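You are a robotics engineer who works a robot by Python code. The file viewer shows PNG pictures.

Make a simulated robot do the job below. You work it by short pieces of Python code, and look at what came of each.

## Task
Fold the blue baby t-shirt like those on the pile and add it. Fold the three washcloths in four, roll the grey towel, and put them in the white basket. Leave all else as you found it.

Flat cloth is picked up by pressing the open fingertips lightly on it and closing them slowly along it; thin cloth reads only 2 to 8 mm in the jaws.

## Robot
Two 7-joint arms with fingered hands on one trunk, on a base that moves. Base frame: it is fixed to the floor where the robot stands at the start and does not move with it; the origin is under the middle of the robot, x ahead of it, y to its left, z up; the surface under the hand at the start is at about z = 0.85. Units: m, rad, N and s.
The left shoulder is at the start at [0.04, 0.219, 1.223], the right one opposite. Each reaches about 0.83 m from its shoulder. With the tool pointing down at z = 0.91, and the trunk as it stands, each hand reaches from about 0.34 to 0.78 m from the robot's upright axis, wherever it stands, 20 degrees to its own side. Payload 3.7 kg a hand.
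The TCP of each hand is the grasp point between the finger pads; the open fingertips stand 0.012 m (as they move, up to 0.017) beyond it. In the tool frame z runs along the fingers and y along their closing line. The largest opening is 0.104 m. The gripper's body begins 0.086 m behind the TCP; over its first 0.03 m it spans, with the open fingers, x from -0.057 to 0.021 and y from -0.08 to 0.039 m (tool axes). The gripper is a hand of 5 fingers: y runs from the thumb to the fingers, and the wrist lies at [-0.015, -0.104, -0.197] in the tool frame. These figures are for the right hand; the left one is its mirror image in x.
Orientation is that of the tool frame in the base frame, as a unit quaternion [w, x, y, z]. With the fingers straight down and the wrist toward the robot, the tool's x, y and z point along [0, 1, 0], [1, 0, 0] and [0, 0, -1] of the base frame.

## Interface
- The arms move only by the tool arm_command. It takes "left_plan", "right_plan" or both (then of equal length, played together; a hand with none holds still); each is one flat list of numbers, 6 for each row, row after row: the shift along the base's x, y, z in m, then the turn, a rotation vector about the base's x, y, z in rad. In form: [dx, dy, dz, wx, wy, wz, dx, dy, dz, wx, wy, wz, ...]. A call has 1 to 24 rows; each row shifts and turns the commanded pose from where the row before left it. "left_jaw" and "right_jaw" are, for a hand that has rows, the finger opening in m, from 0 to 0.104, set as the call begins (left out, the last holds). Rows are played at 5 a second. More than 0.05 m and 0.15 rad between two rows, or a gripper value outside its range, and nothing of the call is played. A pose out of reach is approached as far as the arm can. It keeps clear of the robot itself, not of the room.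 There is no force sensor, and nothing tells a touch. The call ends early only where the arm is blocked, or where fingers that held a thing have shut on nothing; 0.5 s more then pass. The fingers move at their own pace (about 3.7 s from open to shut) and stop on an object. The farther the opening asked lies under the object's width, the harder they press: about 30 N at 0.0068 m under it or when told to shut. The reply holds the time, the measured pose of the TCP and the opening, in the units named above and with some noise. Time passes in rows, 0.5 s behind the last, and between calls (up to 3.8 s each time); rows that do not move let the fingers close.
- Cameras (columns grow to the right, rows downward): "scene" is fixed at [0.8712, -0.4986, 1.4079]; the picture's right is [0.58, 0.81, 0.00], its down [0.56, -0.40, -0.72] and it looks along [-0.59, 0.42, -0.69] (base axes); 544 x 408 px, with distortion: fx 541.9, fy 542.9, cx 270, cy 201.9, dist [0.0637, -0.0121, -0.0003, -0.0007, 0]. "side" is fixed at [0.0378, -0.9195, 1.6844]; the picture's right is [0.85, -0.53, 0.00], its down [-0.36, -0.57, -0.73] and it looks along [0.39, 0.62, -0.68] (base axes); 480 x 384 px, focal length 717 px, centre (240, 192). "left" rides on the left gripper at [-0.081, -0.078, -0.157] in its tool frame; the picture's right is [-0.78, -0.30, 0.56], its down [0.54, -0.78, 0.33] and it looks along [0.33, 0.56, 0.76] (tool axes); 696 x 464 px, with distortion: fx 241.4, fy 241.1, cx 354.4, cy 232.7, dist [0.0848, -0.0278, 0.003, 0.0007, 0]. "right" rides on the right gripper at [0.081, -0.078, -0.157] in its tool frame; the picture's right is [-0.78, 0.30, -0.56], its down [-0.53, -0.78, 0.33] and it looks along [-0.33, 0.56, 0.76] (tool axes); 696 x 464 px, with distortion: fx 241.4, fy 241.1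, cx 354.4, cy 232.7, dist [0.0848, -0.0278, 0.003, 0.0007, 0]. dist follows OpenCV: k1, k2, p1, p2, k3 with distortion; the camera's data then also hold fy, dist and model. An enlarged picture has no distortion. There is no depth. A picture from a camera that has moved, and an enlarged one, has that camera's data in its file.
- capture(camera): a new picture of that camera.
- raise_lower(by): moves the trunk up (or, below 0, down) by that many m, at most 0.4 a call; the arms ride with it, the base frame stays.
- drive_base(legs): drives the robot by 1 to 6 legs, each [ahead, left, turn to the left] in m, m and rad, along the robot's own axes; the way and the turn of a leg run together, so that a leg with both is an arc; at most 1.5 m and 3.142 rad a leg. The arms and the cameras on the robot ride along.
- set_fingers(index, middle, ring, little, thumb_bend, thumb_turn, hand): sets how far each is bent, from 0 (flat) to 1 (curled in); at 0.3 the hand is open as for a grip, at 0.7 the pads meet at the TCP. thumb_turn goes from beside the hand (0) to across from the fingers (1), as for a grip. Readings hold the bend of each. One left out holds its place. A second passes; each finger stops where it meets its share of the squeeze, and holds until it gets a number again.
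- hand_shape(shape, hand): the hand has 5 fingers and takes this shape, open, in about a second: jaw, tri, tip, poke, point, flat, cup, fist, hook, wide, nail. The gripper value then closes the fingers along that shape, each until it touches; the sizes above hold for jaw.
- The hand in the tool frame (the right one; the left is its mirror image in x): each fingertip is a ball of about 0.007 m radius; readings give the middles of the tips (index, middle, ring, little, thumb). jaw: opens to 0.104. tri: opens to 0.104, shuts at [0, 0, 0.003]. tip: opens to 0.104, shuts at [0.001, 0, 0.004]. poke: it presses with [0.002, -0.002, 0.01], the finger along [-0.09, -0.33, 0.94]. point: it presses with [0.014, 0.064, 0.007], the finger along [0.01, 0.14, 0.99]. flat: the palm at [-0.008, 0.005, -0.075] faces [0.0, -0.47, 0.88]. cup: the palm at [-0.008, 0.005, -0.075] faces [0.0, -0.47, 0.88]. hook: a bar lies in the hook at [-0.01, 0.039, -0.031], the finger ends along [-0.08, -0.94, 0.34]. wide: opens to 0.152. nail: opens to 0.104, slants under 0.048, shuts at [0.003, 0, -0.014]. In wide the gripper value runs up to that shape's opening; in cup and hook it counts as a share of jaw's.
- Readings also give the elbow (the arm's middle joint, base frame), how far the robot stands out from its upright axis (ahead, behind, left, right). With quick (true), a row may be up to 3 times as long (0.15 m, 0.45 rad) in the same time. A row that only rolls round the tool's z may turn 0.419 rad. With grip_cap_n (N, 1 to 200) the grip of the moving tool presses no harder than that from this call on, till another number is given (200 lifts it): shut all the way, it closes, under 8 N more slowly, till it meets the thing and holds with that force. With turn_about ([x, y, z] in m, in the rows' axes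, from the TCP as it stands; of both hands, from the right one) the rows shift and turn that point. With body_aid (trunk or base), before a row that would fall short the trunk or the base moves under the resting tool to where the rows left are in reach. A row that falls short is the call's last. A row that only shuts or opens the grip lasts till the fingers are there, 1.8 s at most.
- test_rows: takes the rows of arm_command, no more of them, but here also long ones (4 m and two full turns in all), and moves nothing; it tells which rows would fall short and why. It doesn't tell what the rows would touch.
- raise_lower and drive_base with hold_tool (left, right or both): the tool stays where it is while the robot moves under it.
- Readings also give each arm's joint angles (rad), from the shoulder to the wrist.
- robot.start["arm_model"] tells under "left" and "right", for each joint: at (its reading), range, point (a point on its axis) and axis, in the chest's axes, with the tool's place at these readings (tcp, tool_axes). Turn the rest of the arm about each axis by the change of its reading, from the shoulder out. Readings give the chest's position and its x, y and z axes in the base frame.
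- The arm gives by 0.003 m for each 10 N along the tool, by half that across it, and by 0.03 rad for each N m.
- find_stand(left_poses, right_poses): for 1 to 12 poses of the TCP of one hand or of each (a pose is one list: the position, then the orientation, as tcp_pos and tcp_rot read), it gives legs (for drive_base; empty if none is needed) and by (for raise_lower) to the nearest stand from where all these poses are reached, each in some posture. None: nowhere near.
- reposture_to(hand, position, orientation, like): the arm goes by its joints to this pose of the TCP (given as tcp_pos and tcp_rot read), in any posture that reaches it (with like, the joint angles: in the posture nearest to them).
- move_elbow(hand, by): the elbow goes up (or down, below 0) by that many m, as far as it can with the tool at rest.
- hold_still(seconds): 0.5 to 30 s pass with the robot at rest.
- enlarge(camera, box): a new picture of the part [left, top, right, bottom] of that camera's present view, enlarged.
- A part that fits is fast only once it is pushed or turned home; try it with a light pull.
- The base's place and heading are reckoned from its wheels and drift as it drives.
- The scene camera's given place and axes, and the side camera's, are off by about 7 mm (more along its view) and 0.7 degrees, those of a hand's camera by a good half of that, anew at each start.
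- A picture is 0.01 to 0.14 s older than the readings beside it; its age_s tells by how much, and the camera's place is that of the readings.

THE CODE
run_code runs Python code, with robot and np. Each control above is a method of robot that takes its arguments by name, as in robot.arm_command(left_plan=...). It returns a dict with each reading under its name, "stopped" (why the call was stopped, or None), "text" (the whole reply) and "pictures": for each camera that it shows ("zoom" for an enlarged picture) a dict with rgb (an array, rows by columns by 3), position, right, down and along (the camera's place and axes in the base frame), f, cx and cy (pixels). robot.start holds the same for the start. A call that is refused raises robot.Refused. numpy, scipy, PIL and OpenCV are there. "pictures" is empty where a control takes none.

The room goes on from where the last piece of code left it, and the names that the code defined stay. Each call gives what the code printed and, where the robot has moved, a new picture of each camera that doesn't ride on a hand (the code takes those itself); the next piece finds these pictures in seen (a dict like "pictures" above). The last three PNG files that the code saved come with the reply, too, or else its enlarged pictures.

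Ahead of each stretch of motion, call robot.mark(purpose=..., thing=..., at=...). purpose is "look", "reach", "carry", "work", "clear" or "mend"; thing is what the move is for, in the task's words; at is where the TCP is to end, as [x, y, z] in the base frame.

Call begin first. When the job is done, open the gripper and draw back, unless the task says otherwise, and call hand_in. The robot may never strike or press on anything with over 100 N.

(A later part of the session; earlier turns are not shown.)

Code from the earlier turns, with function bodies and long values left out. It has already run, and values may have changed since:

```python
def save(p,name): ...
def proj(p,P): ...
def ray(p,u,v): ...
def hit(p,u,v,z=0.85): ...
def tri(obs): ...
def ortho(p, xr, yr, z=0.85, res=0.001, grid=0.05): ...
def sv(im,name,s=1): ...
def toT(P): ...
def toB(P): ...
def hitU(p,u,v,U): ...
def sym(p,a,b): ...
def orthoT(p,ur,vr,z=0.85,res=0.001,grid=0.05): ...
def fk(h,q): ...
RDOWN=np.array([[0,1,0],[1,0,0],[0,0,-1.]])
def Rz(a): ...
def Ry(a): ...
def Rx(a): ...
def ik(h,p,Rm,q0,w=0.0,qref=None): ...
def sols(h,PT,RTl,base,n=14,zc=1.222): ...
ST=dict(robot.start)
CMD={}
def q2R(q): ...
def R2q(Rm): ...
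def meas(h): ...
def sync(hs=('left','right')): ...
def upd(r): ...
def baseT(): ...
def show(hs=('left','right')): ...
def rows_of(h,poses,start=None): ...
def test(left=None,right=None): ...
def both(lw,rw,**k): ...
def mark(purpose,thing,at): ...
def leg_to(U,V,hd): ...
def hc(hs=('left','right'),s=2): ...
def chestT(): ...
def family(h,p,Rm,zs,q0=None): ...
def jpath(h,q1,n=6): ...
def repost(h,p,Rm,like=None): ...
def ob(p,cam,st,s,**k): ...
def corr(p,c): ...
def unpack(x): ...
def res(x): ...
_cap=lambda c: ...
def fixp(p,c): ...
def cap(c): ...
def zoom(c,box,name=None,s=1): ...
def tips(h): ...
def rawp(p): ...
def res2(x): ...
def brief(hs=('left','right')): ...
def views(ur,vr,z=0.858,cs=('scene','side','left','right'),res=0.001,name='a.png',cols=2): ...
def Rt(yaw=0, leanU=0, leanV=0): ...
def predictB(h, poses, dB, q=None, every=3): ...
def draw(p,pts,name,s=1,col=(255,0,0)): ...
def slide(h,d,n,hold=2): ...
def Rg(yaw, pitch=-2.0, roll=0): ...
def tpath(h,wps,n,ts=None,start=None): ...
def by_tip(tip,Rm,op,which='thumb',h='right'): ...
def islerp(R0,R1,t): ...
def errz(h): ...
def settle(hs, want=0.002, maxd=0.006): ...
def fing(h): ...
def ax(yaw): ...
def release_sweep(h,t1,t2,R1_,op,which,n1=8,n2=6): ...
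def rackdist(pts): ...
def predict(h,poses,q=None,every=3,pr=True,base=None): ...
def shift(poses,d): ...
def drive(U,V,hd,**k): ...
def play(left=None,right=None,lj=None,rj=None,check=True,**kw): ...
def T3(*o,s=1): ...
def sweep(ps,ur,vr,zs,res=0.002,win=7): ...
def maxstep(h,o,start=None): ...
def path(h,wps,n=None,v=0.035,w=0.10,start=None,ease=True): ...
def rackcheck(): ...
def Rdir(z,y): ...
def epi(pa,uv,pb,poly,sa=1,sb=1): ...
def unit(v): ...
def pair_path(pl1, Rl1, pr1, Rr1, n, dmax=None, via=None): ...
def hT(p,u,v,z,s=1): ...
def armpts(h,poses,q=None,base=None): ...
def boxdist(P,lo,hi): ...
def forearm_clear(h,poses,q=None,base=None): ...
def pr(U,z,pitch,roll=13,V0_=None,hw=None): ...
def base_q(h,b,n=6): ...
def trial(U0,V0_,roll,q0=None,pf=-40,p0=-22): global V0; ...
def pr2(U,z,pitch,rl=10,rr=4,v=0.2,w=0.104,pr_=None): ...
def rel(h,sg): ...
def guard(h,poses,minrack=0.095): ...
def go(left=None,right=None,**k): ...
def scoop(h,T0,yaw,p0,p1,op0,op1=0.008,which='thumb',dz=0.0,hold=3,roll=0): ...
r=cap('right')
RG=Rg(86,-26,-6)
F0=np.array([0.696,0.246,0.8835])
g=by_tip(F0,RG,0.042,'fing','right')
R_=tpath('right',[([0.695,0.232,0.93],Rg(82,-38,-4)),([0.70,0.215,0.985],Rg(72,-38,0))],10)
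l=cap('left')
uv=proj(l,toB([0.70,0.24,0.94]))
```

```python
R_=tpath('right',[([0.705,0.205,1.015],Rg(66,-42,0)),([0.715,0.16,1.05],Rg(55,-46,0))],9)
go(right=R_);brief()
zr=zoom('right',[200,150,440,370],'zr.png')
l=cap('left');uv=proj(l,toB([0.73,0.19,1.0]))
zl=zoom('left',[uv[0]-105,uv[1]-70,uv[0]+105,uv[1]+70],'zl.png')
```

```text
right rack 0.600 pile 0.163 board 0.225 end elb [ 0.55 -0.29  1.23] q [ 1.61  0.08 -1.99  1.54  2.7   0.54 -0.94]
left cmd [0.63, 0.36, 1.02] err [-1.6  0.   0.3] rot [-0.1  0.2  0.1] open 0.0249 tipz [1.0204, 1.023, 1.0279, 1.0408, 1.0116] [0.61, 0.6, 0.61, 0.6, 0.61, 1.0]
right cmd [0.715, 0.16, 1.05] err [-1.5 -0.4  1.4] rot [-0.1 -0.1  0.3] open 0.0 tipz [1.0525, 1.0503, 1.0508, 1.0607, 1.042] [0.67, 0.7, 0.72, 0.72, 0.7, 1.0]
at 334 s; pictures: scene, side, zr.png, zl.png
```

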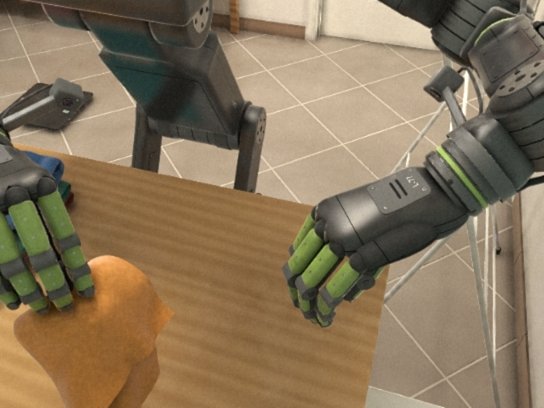

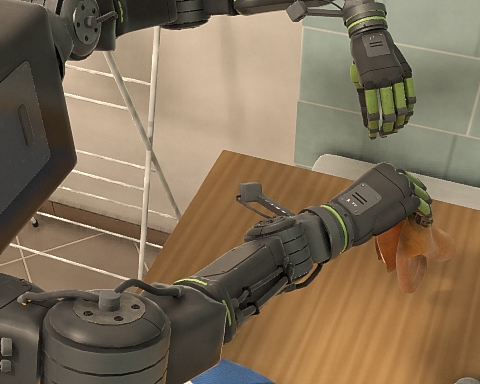

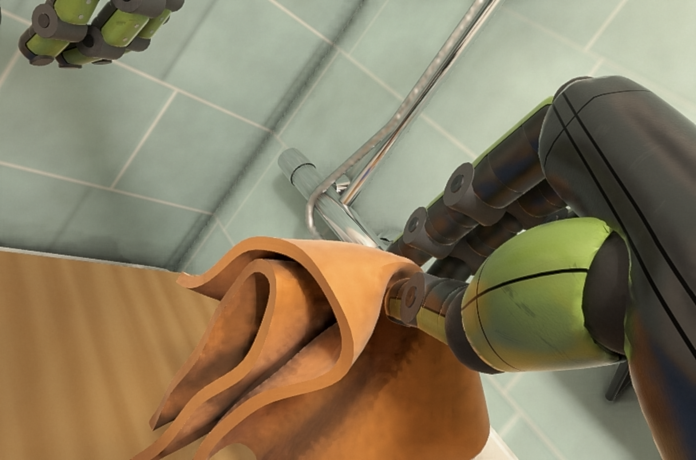

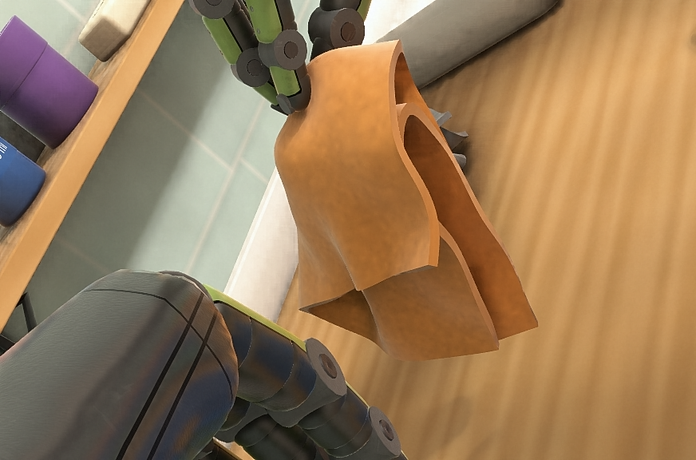

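```python
R_=tpath('right',[([0.755,0.03,1.085],Rg(35,-28,0)),([0.82,-0.15,1.09],Rg(12,-14,0)),([0.865,-0.262,1.07],Rg(0,-8,0))],22)
go(right=R_);brief()
r=cap('right');sv(r['rgb'],'r.png')
l=cap('left');uv=proj(l,toB([0.865,-0.27,0.97]))
zl=zoom('left',[uv[0]-60,uv[1]-50,uv[0]+90,uv[1]+50],'zl.png')
```

```text
right rack 0.584 pile 0.195 board 0.270 end elb [ 0.49 -0.42  1.34] q [ 2.02  0.51 -2.29  1.33  1.41 -0.67  1.02]
Traceback (most recent call last):
  File "code143", line 2, in <module>
    go(right=R_);brief()
    ~~^^^^^^^^^^
  File "code123", line 10, in go
    return play(left=left,right=right,**k)
  File "code63", line 11, in play
    if not t.startswith('every row'): raise RuntimeError(t)
                                      ^^^^^^^^^^^^^^^^^^^^^
RuntimeError: right hand would fall short: row 6, 7, 8, 9, 10, 11, 12, 14, 16, 19 (row 6: joint 3, 5 at its end (1 is at the shoulder); short by 0.019 m and 0.087 rad; another posture of the arm reaches the last pose; with body_aid the robot looks for a place from which the rows are in reach)
at 335 s; pictures: scene, side
```

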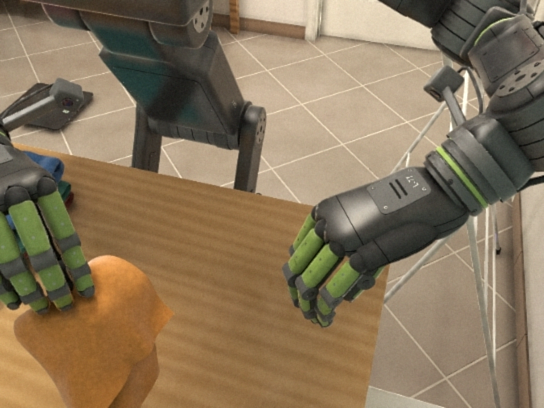

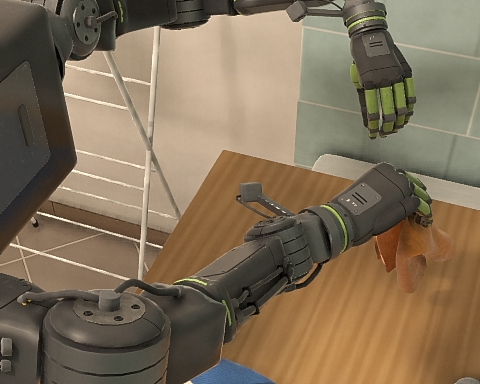

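```python
print(np.round(ST['right_joint angles'],2))
R_=tpath('right',[([0.715,0.13,1.065],Rg(58,-20,0)),([0.75,0.02,1.085],Rg(45,-10,0)),([0.815,-0.15,1.09],Rg(20,-8,0)),([0.865,-0.262,1.07],Rg(0,-8,0))],24)
predict('right',R_,every=3);print(test(right=R_),maxstep('right',R_,None))
```

```text
[ 1.65  0.07 -2.02  1.54  2.7   0.56 -0.9 ]
0 [0.715 0.16  1.051] elb [ 0.546 -0.278  1.256] q [ 1.7   0.05 -2.05  1.53  2.78  0.5  -0.91] e 0.0000
3 [0.715 0.151 1.057] elb [ 0.521 -0.234  1.343] q [ 2.   -0.09 -2.31  1.48  2.83  0.3  -0.55] e 0.0000
6 [0.715 0.129 1.065] elb [ 0.504 -0.224  1.375] q [ 2.12 -0.13 -2.38  1.43  2.83  0.05 -0.4 ] e 0.0000
9 [0.731 0.074 1.078] elb [ 0.488 -0.236  1.404] q [ 2.23 -0.1  -2.46  1.46  2.83 -0.08 -0.28] e 0.0000
12 [ 0.761 -0.011  1.087] elb [ 0.481 -0.275  1.419] q [ 2.28  0.03 -2.54  1.51  2.35 -0.16  0.25] e 0.0002
15 [ 0.802 -0.119  1.09 ] elb [ 0.481 -0.341  1.409] q [ 2.26  0.24 -2.54  1.52  1.82 -0.31  0.77] e 0.0000
18 [ 0.833 -0.193  1.087] elb [ 0.482 -0.373  1.394] q [ 2.22  0.34 -2.54  1.45  1.69 -0.42  0.9 ] e 0.0000
21 [ 0.855 -0.241  1.077] elb [ 0.487 -0.387  1.378] q [ 2.17  0.38 -2.54  1.37  1.62 -0.48  1.  ] e 0.0000
23 [ 0.865 -0.262  1.07 ] elb [ 0.491 -0.39   1.369] q [ 2.13  0.39 -2.54  1.33  1.58 -0.51  1.05] e 0.0000
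right rack 0.588 worst err 0.0002 lowest elbow over board 1.26 end elb [ 0.491 -0.39   1.369] q [ 2.13  0.39 -2.54  1.33  1.58 -0.51  1.05]
every row is in reach 0.8316663324122646
at 335 s; pictures: scene, side
```

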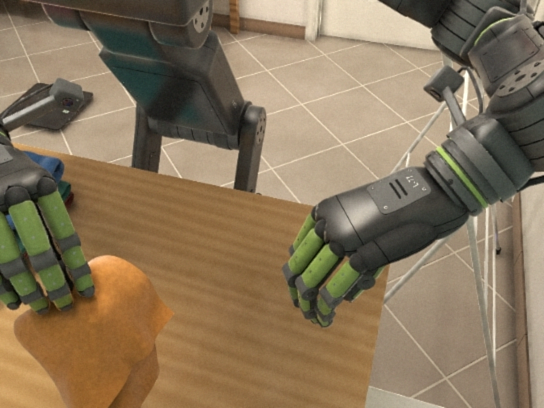

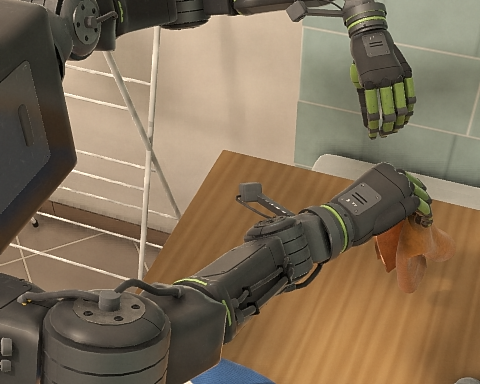

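```python
go(right=R_);brief()
r=cap('right');sv(r['rgb'],'r.png')
l=cap('left');uv=proj(l,toB([0.865,-0.27,0.97]))
zl=zoom('left',[uv[0]-60,uv[1]-50,uv[0]+90,uv[1]+50],'zl.png')
sv(orthoT(r,(0.70,1.02),(-0.62,-0.10),z=0.86,res=0.0008),'a.png')
```

```text
right rack 0.588 pile 0.200 board 0.274 end elb [ 0.49 -0.39  1.37] q [ 2.13  0.39 -2.54  1.33  1.58 -0.51  1.05]
left cmd [0.63, 0.36, 1.02] err [-1.6 -0.2  0.6] rot [-0.1  0.2  0.1] open 0.0249 tipz [1.0207, 1.0233, 1.0282, 1.0411, 1.0119] [0.61, 0.6, 0.61, 0.6, 0.61, 1.0]
right cmd [0.865, -0.262, 1.07] err [-2.1 -0.   2.1] rot [-0.   0.1  0.2] open 0.0 tipz [1.0684, 1.068, 1.0718, 1.0834, 1.0664] [0.7, 0.7, 0.72, 0.72, 0.7, 1.0]
at 341 s; pictures: scene, side, r.png, zl.png, a.png
```

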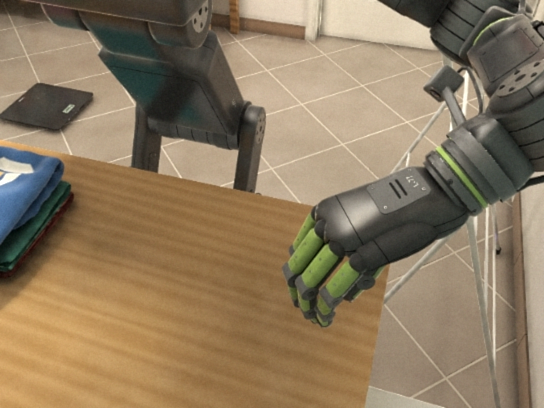

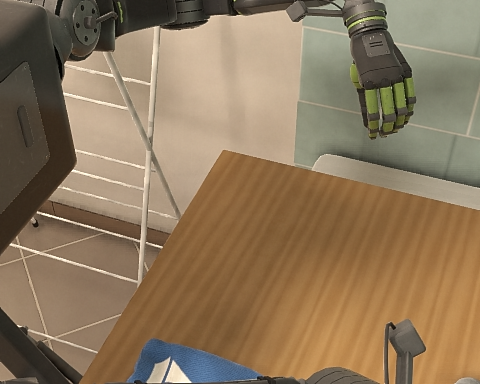

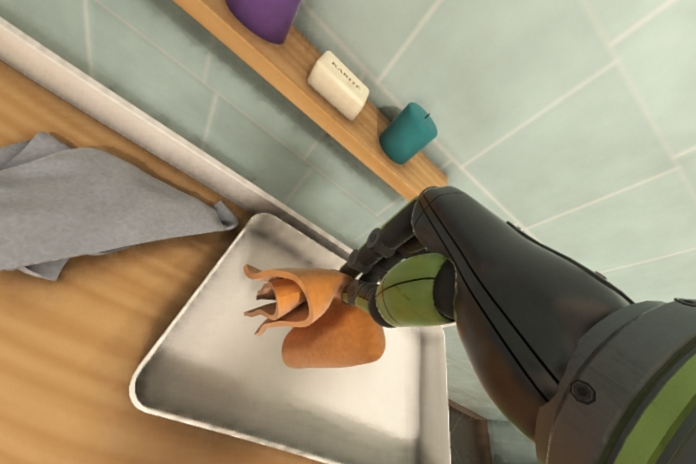

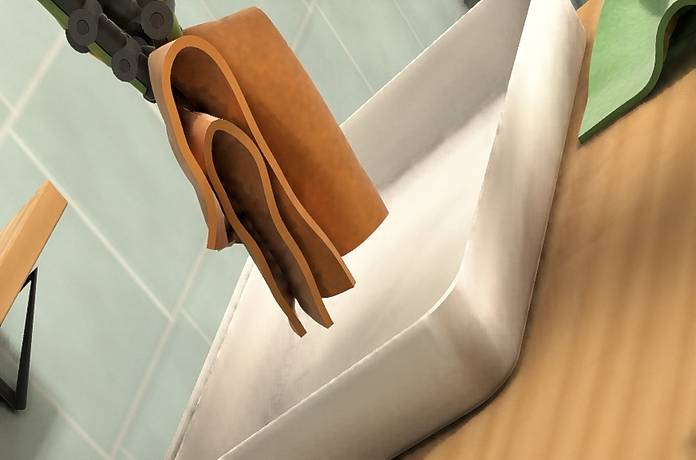

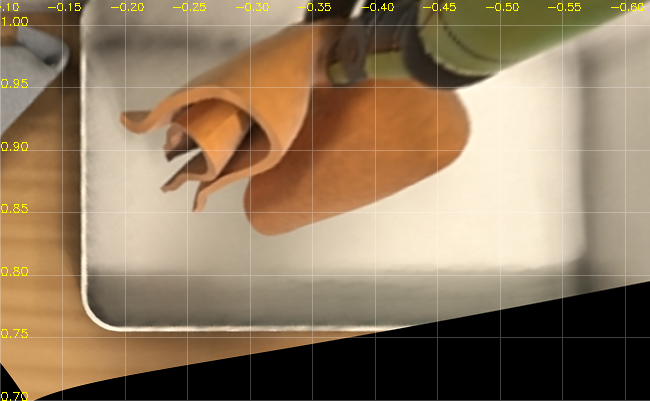

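```python
zr=zoom('right',[220,245,400,385],'zr.png')
zl=zoom('left',[uv[0]-60,uv[1]-50,uv[0]+90,uv[1]+50],'zl.png')
for a,b in [((213,248),(247,270)),((303,333),(258,297)),((328,325),(247,314)),((352,285),(258,333)),((388,213),(285,365))]:
    T3((zl,*a),(r,*b))
for uv_ in [(255,215),(133,395),(445,330)]:
    print(hT(r,*uv_,0.913).round(3))
```

```text
[ 0.86  -0.192  1.005] [0.0013, 0.0013]
[ 0.87  -0.224  0.93 ] [0.0005, 0.0005]
[ 0.852 -0.223  0.925] [0.0021, 0.0021]
[ 0.838 -0.242  0.928] [0.0011, 0.0011]
[ 0.818 -0.283  0.934] [0.0002, 0.0002]
[ 0.975 -0.169  0.913]
[ 0.764 -0.177  0.913]
[ 0.98  -0.573  0.913]
at 342 s; pictures: zr.png, zl.png
```

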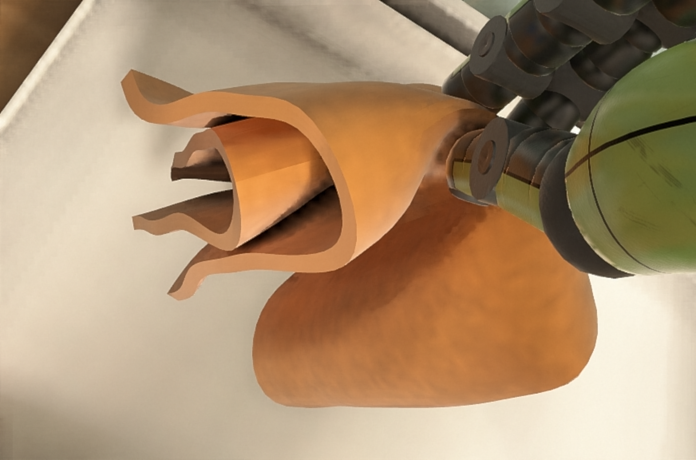

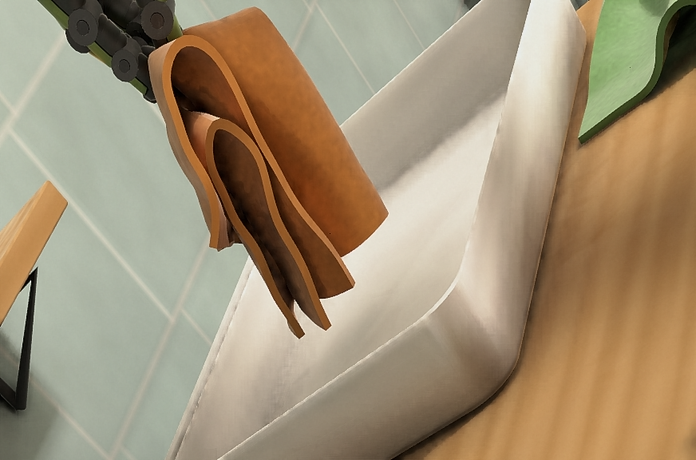

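```python
R_=tpath('right',[([0.92,-0.26,1.04],Rg(0,-12)),([0.942,-0.26,1.005],Rg(0,-15)),([0.915,-0.26,0.986],Rg(0,-20)),([0.878,-0.26,0.95],Rg(0,-27))],20,ts=[1.2,2.2,3.1,4.2])
mark('carry','orange washcloth',[0.858,-0.26,0.897])
go(right=R_);brief()
r=cap('right');sv(r['rgb'],'r.png')
zr=zoom('right',[190,210,430,400],'zr.png')
l=cap('left');uv=proj(l,toB([0.89,-0.26,0.92]))
zl=zoom('left',[uv[0]-45,uv[1]-30,uv[0]+45,uv[1]+30],'zl.png')
```

```text
right rack 0.602 pile 0.182 board 0.225 end elb [ 0.5  -0.45  1.21] q [ 1.55  0.62 -2.03  1.43  0.22 -0.72  1.78]
left cmd [0.63, 0.36, 1.02] err [-1.7 -0.1  0.6] rot [-0.1  0.2  0.1] open 0.0249 tipz [1.0207, 1.0233, 1.0282, 1.0411, 1.0119] [0.61, 0.6, 0.61, 0.6, 0.61, 1.0]
right cmd [0.878, -0.26, 0.95] err [-1.6 -0.4  2.3] rot [ 0.1 -0.1  0.1] open 0.0 tipz [0.9501, 0.9483, 0.9518, 0.9631, 0.9442] [0.69, 0.7, 0.72, 0.72, 0.7, 1.0]
at 347 s; pictures: scene, side, r.png, zr.png, zl.png
```

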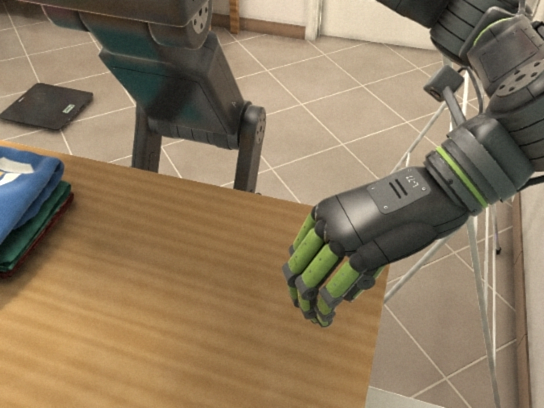

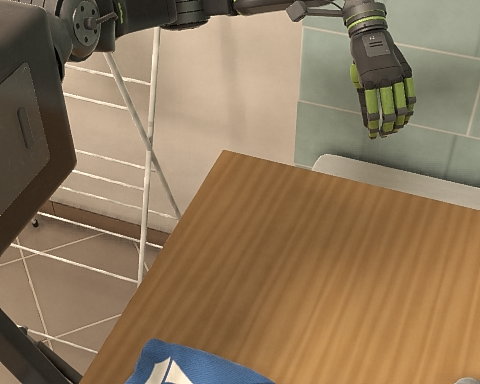

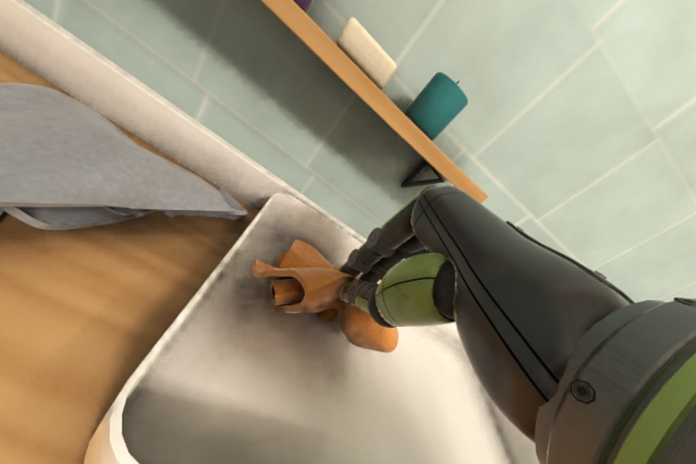

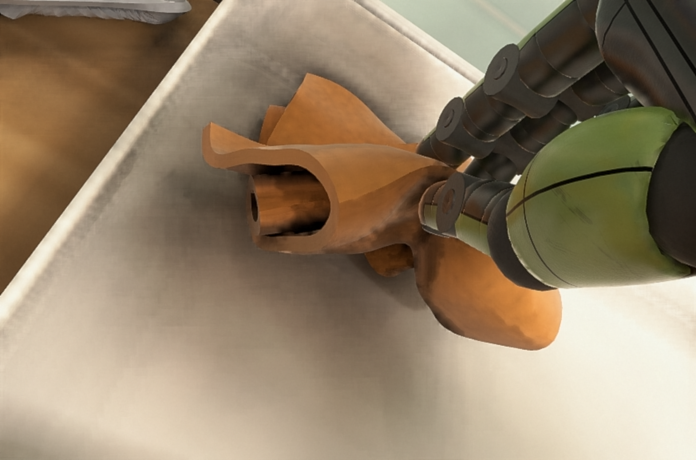

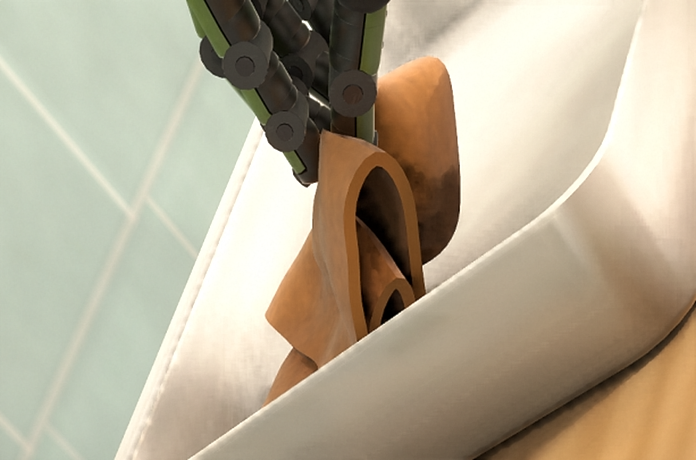

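```python
for u,v in [(308,74),(268,106),(368,254),(385,277),(410,268),(253,235)]:
    print((u,v),hT(zr,u,v,0.863).round(3))
T3((zr,545,345),(zl,440,60)); T3((zr,210,125),(zl,362,340))
z2=zoom('right',[300,285,390,355],'z2.png')
```

```text
(308, 74) [ 1.002 -0.227  0.863]
(268, 106) [ 0.963 -0.214  0.863]
(368, 254) [ 0.911 -0.281  0.863]
(385, 277) [ 0.904 -0.291  0.863]
(410, 268) [ 0.915 -0.304  0.863]
(253, 235) [ 0.893 -0.23   0.863]
[ 0.853 -0.318  0.928] [0.0003, 0.0003]
[ 0.875 -0.191  0.913] [0.005, 0.005]
at 347 s; pictures: z2.png
```

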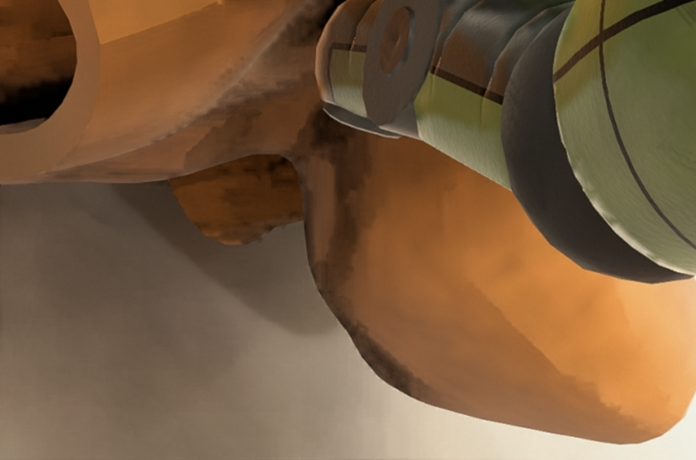

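```python
R_=tpath('right',[([0.895,-0.26,0.99],Rg(0,-14)),([0.905,-0.26,1.025],Rg(0,-2))],10)
mark('mend','orange washcloth',[0.905,-0.26,1.025])
go(right=R_,rj=0,grip_cap_n=4);brief();print(tips('right'))
zr=zoom('right',[190,210,430,400],'zr.png')
l=cap('left');uv=proj(l,toB([0.89,-0.26,0.95]))
zl=zoom('left',[uv[0]-60,uv[1]-40,uv[0]+60,uv[1]+40],'zl.png')
```

```text
right rack 0.603 pile 0.195 board 0.237 end elb [ 0.53 -0.39  1.26] q [ 1.73  0.4  -1.97  0.93  1.5  -0.81  0.66]
left cmd [0.63, 0.36, 1.02] err [-1.5 -0.2  0.5] rot [-0.1  0.2  0.1] open 0.0249 tipz [1.0206, 1.0232, 1.0281, 1.041, 1.0118] [0.61, 0.6, 0.61, 0.6, 0.61, 1.0]
right cmd [0.905, -0.26, 1.025] err [-0.7  0.1  1.6] rot [ 0.1 -0.3  0.3] open 0.0 tipz [1.0233, 1.0211, 1.0263, 1.0377, 1.0207] [0.69, 0.7, 0.72, 0.72, 0.7, 1.0]
[[ 0.908 -0.252  1.023]
 [ 0.909 -0.271  1.021]
 [ 0.904 -0.288  1.026]
 [ 0.906 -0.303  1.038]
 [ 0.893 -0.261  1.021]]
at 350 s; pictures: scene, side, zr.png, zl.png
```

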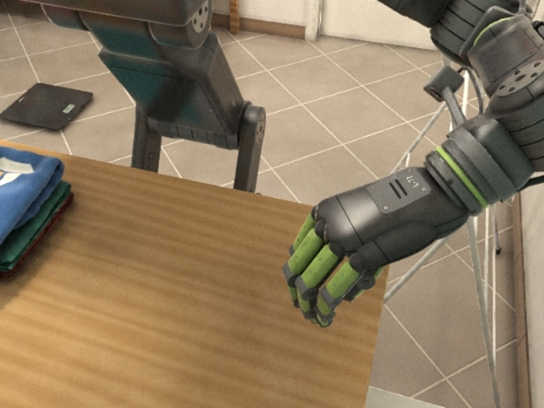

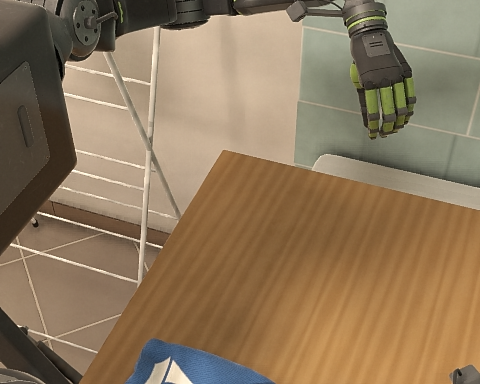

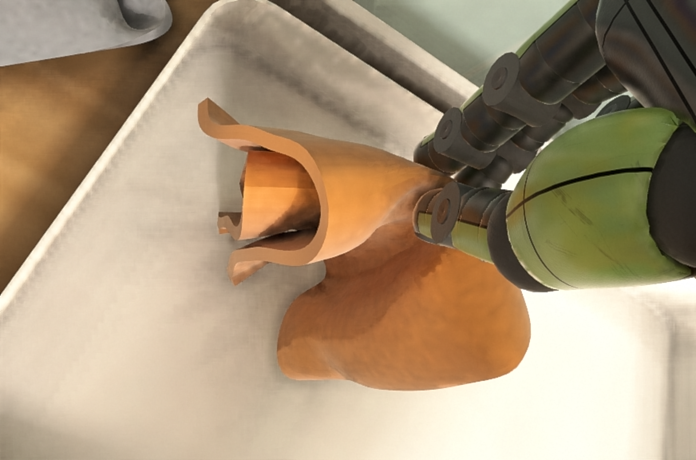

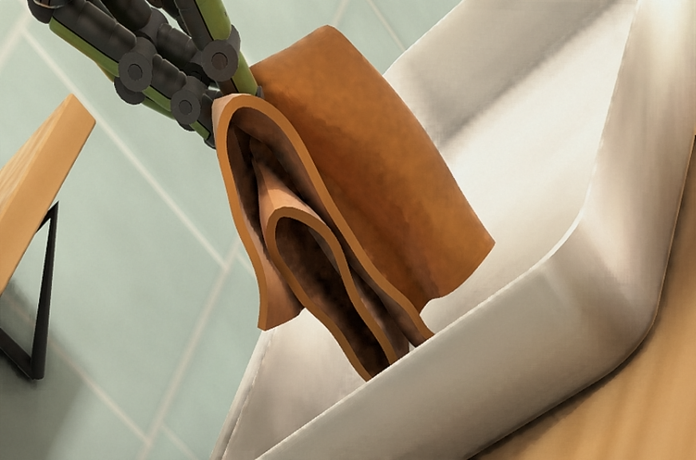

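```python
T3((zl,330,27),(zr,527,345)); T3((zl,493,243),(zr,282,372)); T3((zl,240,97),(zr,322,200)); T3((zl,262,328),(zr,207,100)); T3((zl,290,212),(zr,243,195));T3((zl,425,305),(zr,325,275))
l=cap('left');sv(l['rgb'],'l.png')
```

```text
[ 0.87  -0.317  1.008] [0.0024, 0.0024]
[ 0.846 -0.277  0.896] [0.0007, 0.0007]
[ 0.871 -0.221  1.032] [0.0023, 0.0023]
[ 0.911 -0.185  0.962] [0.0007, 0.0007]
[ 0.878 -0.21   0.987] [0.0005, 0.0005]
[ 0.893 -0.279  0.891] [0.0015, 0.0015]
at 351 s; pictures: l.png
```

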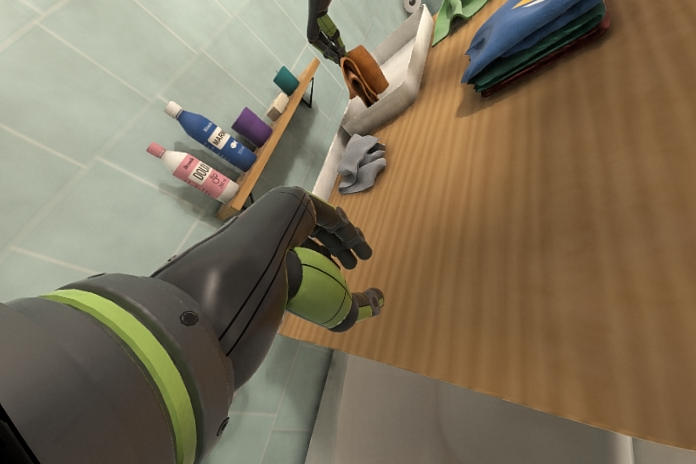

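```python
def Ryz(p,y): return Ry(p)@Rz(y)@RDOWN
R_=tpath('right',[([0.925,-0.252,1.022],Ryz(-14,26)),([0.93,-0.252,0.998],Ryz(-17,34)),([0.895,-0.255,0.972],Ryz(-15,30)),([0.853,-0.258,0.932],Ryz(-14,15)),([0.832,-0.26,0.905],Ryz(-16,2))],24,ts=[1.3,2.1,3,4,4.8])
go(right=R_);brief()
r=cap('right');sv(r['rgb'],'r.png')
zr=zoom('right',[190,190,430,400],'zr.png')
l=cap('left');uv=proj(l,toB([0.87,-0.26,0.90]))
zl=zoom('left',[uv[0]-45,uv[1]-30,uv[0]+45,uv[1]+30],'zl.png')
```

```text
right rack 0.602 pile 0.167 board 0.213 end elb [ 0.48 -0.47  1.15] q [ 1.3   0.71 -1.67  1.5   0.44 -0.79  1.32]
left cmd [0.63, 0.36, 1.02] err [-1.8 -0.3  0.6] rot [-0.1  0.2  0.1] open 0.0249 tipz [1.0207, 1.0233, 1.0282, 1.0411, 1.0119] [0.61, 0.6, 0.61, 0.6, 0.61, 1.0]
right cmd [0.832, -0.26, 0.905] err [-1.5  0.5  1.6] rot [-0.2  0.   0. ] open 0.0 tipz [0.9041, 0.9024, 0.9066, 0.9184, 0.8985] [0.69, 0.7, 0.72, 0.72, 0.7, 1.0]
at 356 s; pictures: scene, side, r.png, zr.png, zl.png
```

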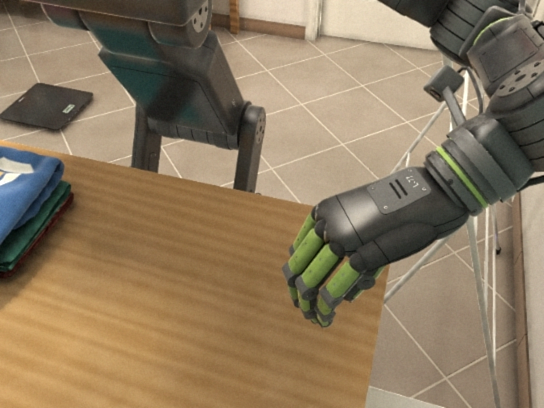

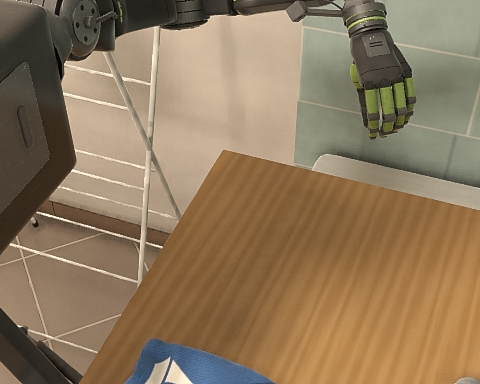

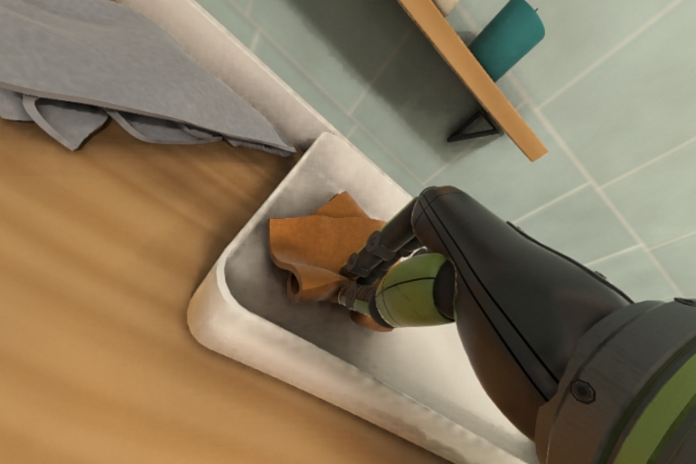

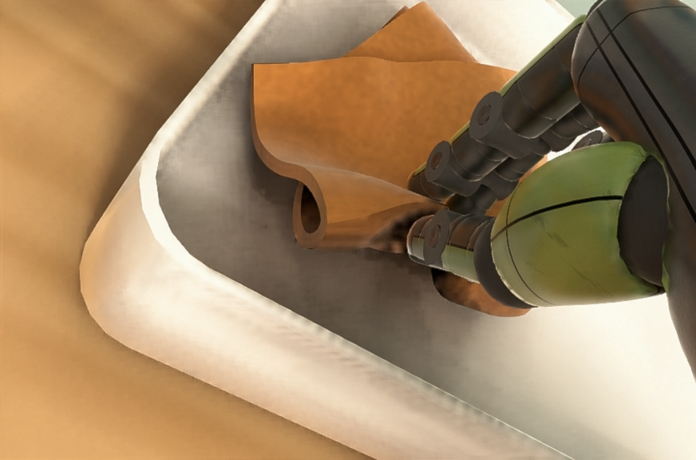

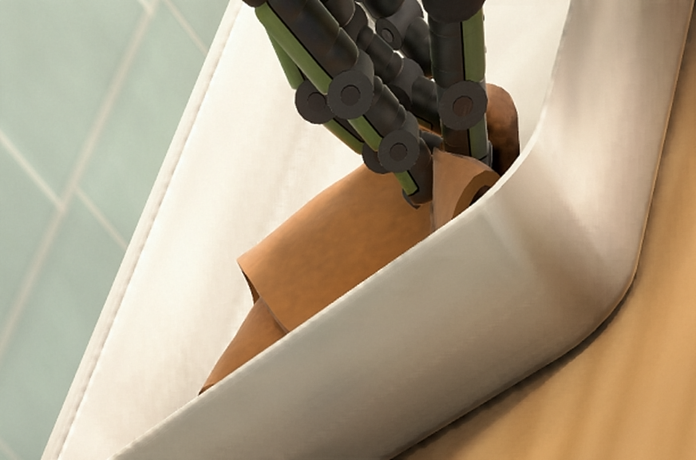

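```python
zr=zoom('right',[230,160,470,350],'zr.png')
sv(orthoT(r,(0.76,1.0),(-0.36,-0.14),z=0.875,res=0.0004),'a.png')
for z in (0.87,0.88,0.89): print(z,hT(zl,238,260,z).round(3),hT(zl,200,392,z).round(3),hT(r,270,219,z).round(3),hT(r,344,191,z).round(3))
```

```text
0.87 [ 0.999 -0.397  0.87 ] [ 0.99  -0.296  0.87 ] [ 0.869 -0.181  0.87 ] [ 0.987 -0.236  0.87 ]
0.88 [ 0.981 -0.368  0.88 ] [ 0.972 -0.271  0.88 ] [ 0.86 -0.18  0.88] [ 0.971 -0.233  0.88 ]
0.89 [ 0.963 -0.339  0.89 ] [ 0.955 -0.246  0.89 ] [ 0.85 -0.18  0.89] [ 0.954 -0.229  0.89 ]
at 356 s; pictures: zr.png, a.png
```

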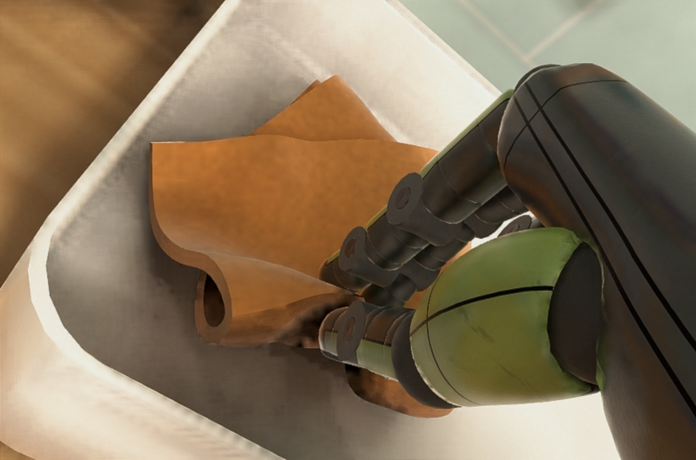

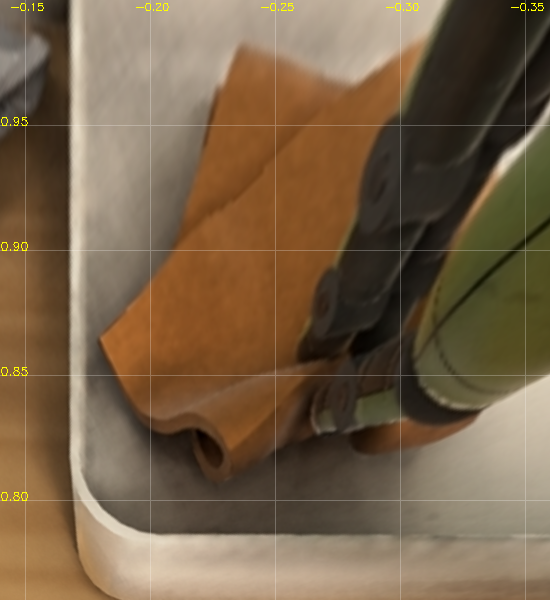

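```python
R_=tpath('right',[([0.862,-0.268,0.898],Ryz(-18,-10))],6)
go(right=R_)
p,Rm=CMD['right']
R_=[(p+np.array(d),Rm) for d in [(0,0,0),(0,0,0.001),(0,0,0.003),(0,0,0.007),(-0.002,0,0.016)]]
R_+=tpath('right',[([0.85,-0.28,0.95],Ryz(-14,-6)),([0.85,-0.33,1.03],Rg(0,0))],9,start=R_[-1])
mark('clear','orange washcloth',R_[-1][0])
go(right=R_,rj=0.03,grip_cap_n=200);brief()
r=cap('right');sv(r['rgb'],'r.png')
uv=proj(r,toB([0.89,-0.27,0.88]));zr=zoom('right',[uv[0]-105,uv[1]-70,uv[0]+105,uv[1]+70],'zr.png')
sv(orthoT(r,(0.76,1.0),(-0.40,-0.14),z=0.875,res=0.0005),'a.png')
```

```text
right rack 0.602 pile 0.160 board 0.200 end elb [ 0.49 -0.45  1.15] q [ 1.31  0.61 -1.72  1.35  0.38 -0.85  1.55]
right rack 0.602 pile 0.160 board 0.200 end elb [ 0.48 -0.47  1.24] q [ 1.62  0.72 -1.65  1.24  1.25 -0.99  0.64]
left cmd [0.63, 0.36, 1.02] err [-1.7 -0.3  0.5] rot [-0.1  0.2  0.1] open 0.0249 tipz [1.0206, 1.0232, 1.0281, 1.041, 1.0118] [0.61, 0.6, 0.61, 0.6, 0.61, 1.0]
right cmd [0.85, -0.33, 1.03] err [-1.   0.9  1.7] rot [ 0.4 -0.   0.2] open 0.0312 tipz [1.0283, 1.028, 1.0308, 1.0434, 1.0285] [0.59, 0.59, 0.58, 0.58, 0.58, 1.0]
at 362 s; pictures: scene, side, r.png, zr.png, a.png
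```

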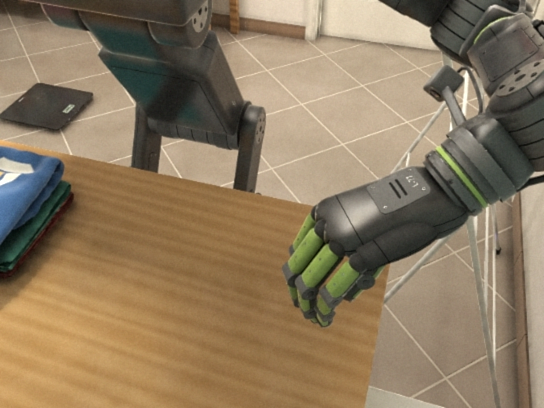

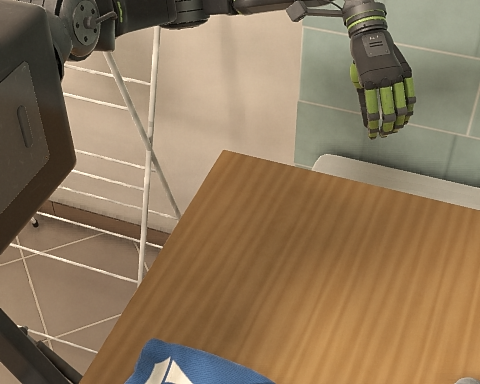

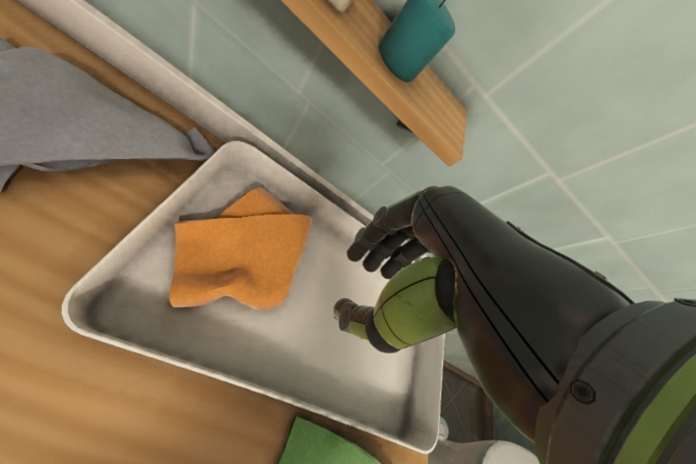

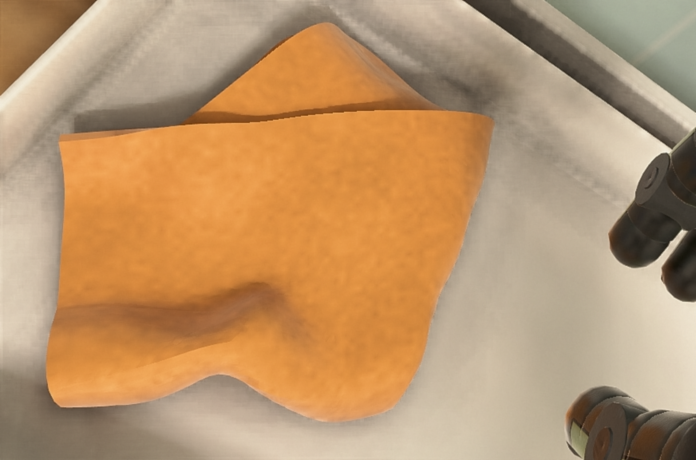

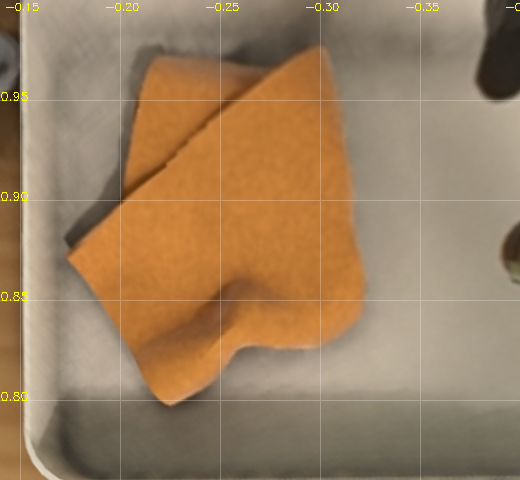

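```python
R_=tpath('right',[([0.76,-0.42,1.05],Rg(8,3)),([0.68,-0.50,1.03],Rg(15,8))],12)
mark('reach','green washcloth',[0.70,-0.45,0.90])
go(right=R_);brief()
r=cap('right');sv(r['rgb'],'r.png')
sv(orthoT(r,(0.50,0.80),(-0.65,-0.33),z=0.865,res=0.0005),'a.png')
l=cap('left');uv=proj(l,toB([0.66,-0.5,0.87]));print(uv)
```

```text
right rack 0.603 pile 0.360 board 0.379 end elb [ 0.32 -0.59  1.23] q [ 1.7   1.34 -1.68  1.59  1.61 -1.08 -0.02]
left cmd [0.63, 0.36, 1.02] err [-2.1 -1.3  0.9] rot [-0.1  0.1  0.1] open 0.0249 tipz [1.021, 1.0236, 1.0285, 1.0414, 1.0122] [0.61, 0.6, 0.61, 0.6, 0.61, 1.0]
right cmd [0.68, -0.5, 1.03] err [-2.  -0.1  1.8] rot [ 0.  -0.2 -0.3] open 0.0312 tipz [1.0254, 1.0252, 1.0281, 1.0402, 1.0317] [0.59, 0.59, 0.58, 0.58, 0.58, 1.0]
[465.857  -1.457]
at 365 s; pictures: scene, side, r.png, a.png
```

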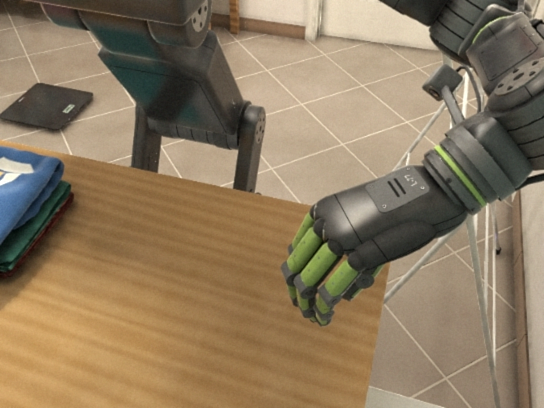

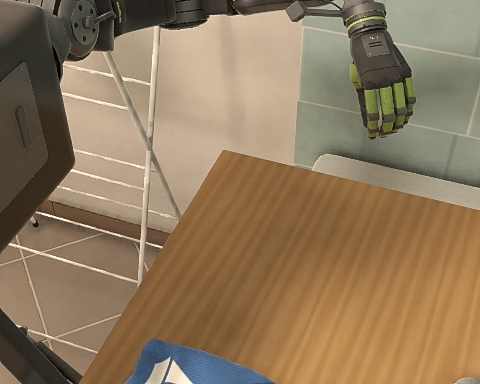

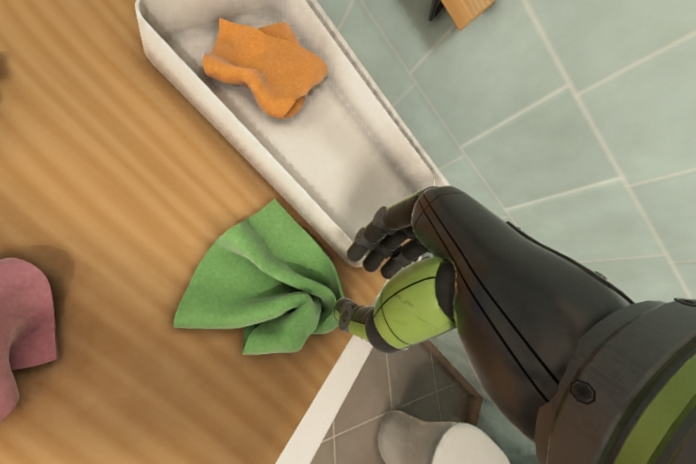

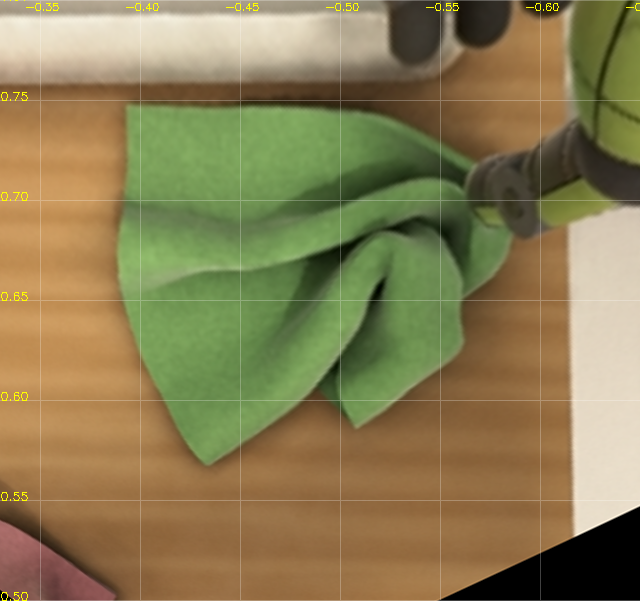

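```python
zg=zoom('right',[150,190,380,370],'zg.png',1.4)
zo=zoom('right',[185,5,345,125],'zo.png')
l=cap('left');zl=zoom('left',[420,0,520,66],'zl.png')
```

```text
at 365 s; pictures: zg.png, zo.png, zl.png
```

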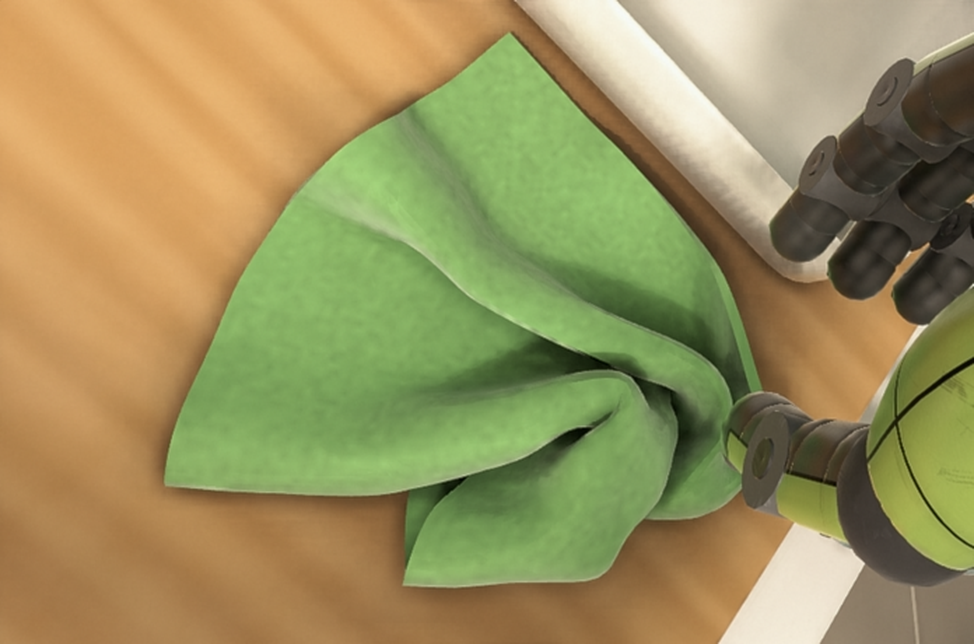

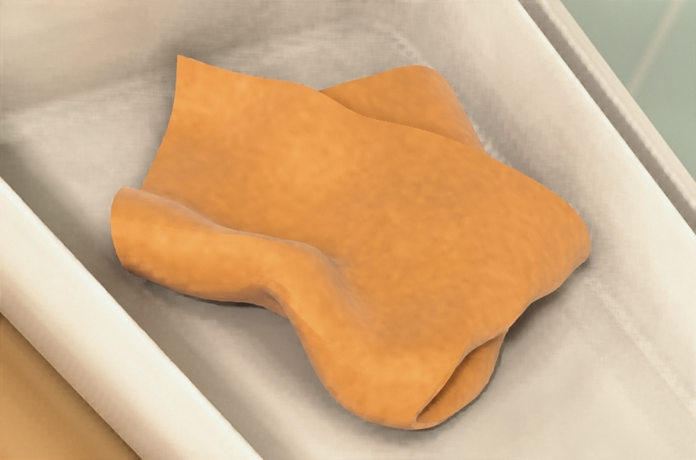

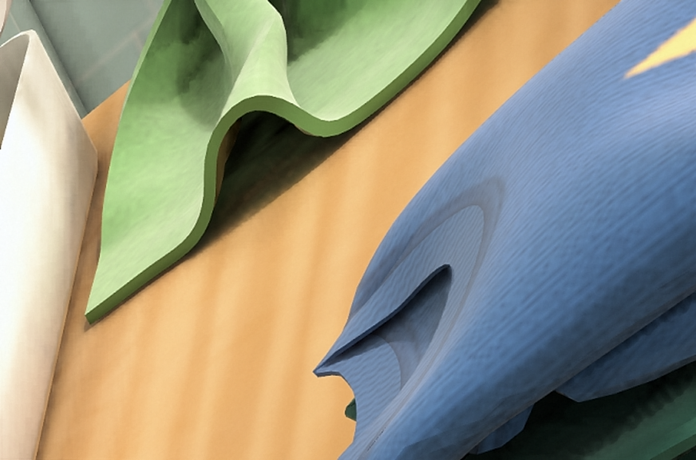

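```python
A=hT(zg,511,33,0.8575,1.4);print(A)
F0=np.array([0.722,A[1]-0.031,0.8645]);RG=Rg(-90,-6)
g=by_tip(F0,RG,0.031,'fing','right');print(g[0])
R_=tpath('right',[([0.70,-0.45,0.99],Rg(-40,0)),(g[0]+[-0.004,0,0.035],RG)],17)
go(right=R_,rj=0.031);brief();print(tips('right'))
r=cap('right');sv(r['rgb'],'r.png')
sv(orthoT(r,(0.64,0.80),(-0.50,-0.33),z=0.8575,res=0.0003,grid=0.02),'a.png')
```

```text
[ 0.751 -0.394  0.857]
[ 0.724 -0.402  0.866]
right rack 0.603 pile 0.194 board 0.234 end elb [ 0.49 -0.46  1.17] q [ 1.38  0.65 -1.72  1.38  0.94 -1.82  2.35]
left cmd [0.63, 0.36, 1.02] err [-1.7 -0.1  0.5] rot [-0.1  0.2  0.1] open 0.0249 tipz [1.0206, 1.0232, 1.0281, 1.041, 1.0118] [0.61, 0.6, 0.61, 0.6, 0.61, 1.0]
right cmd [0.72, -0.4018, 0.9013] err [-1.5  1.2  1.9] rot [-0.4 -0.1 -0.1] open 0.033 tipz [0.9027, 0.9023, 0.9049, 0.9179, 0.8979] [0.58, 0.58, 0.58, 0.58, 0.57, 1.0]
[[ 0.725 -0.425  0.903]
 [ 0.708 -0.424  0.902]
 [ 0.69  -0.423  0.905]
 [ 0.676 -0.425  0.918]
 [ 0.718 -0.377  0.898]]
at 369 s; pictures: scene, side, r.png, a.png
```

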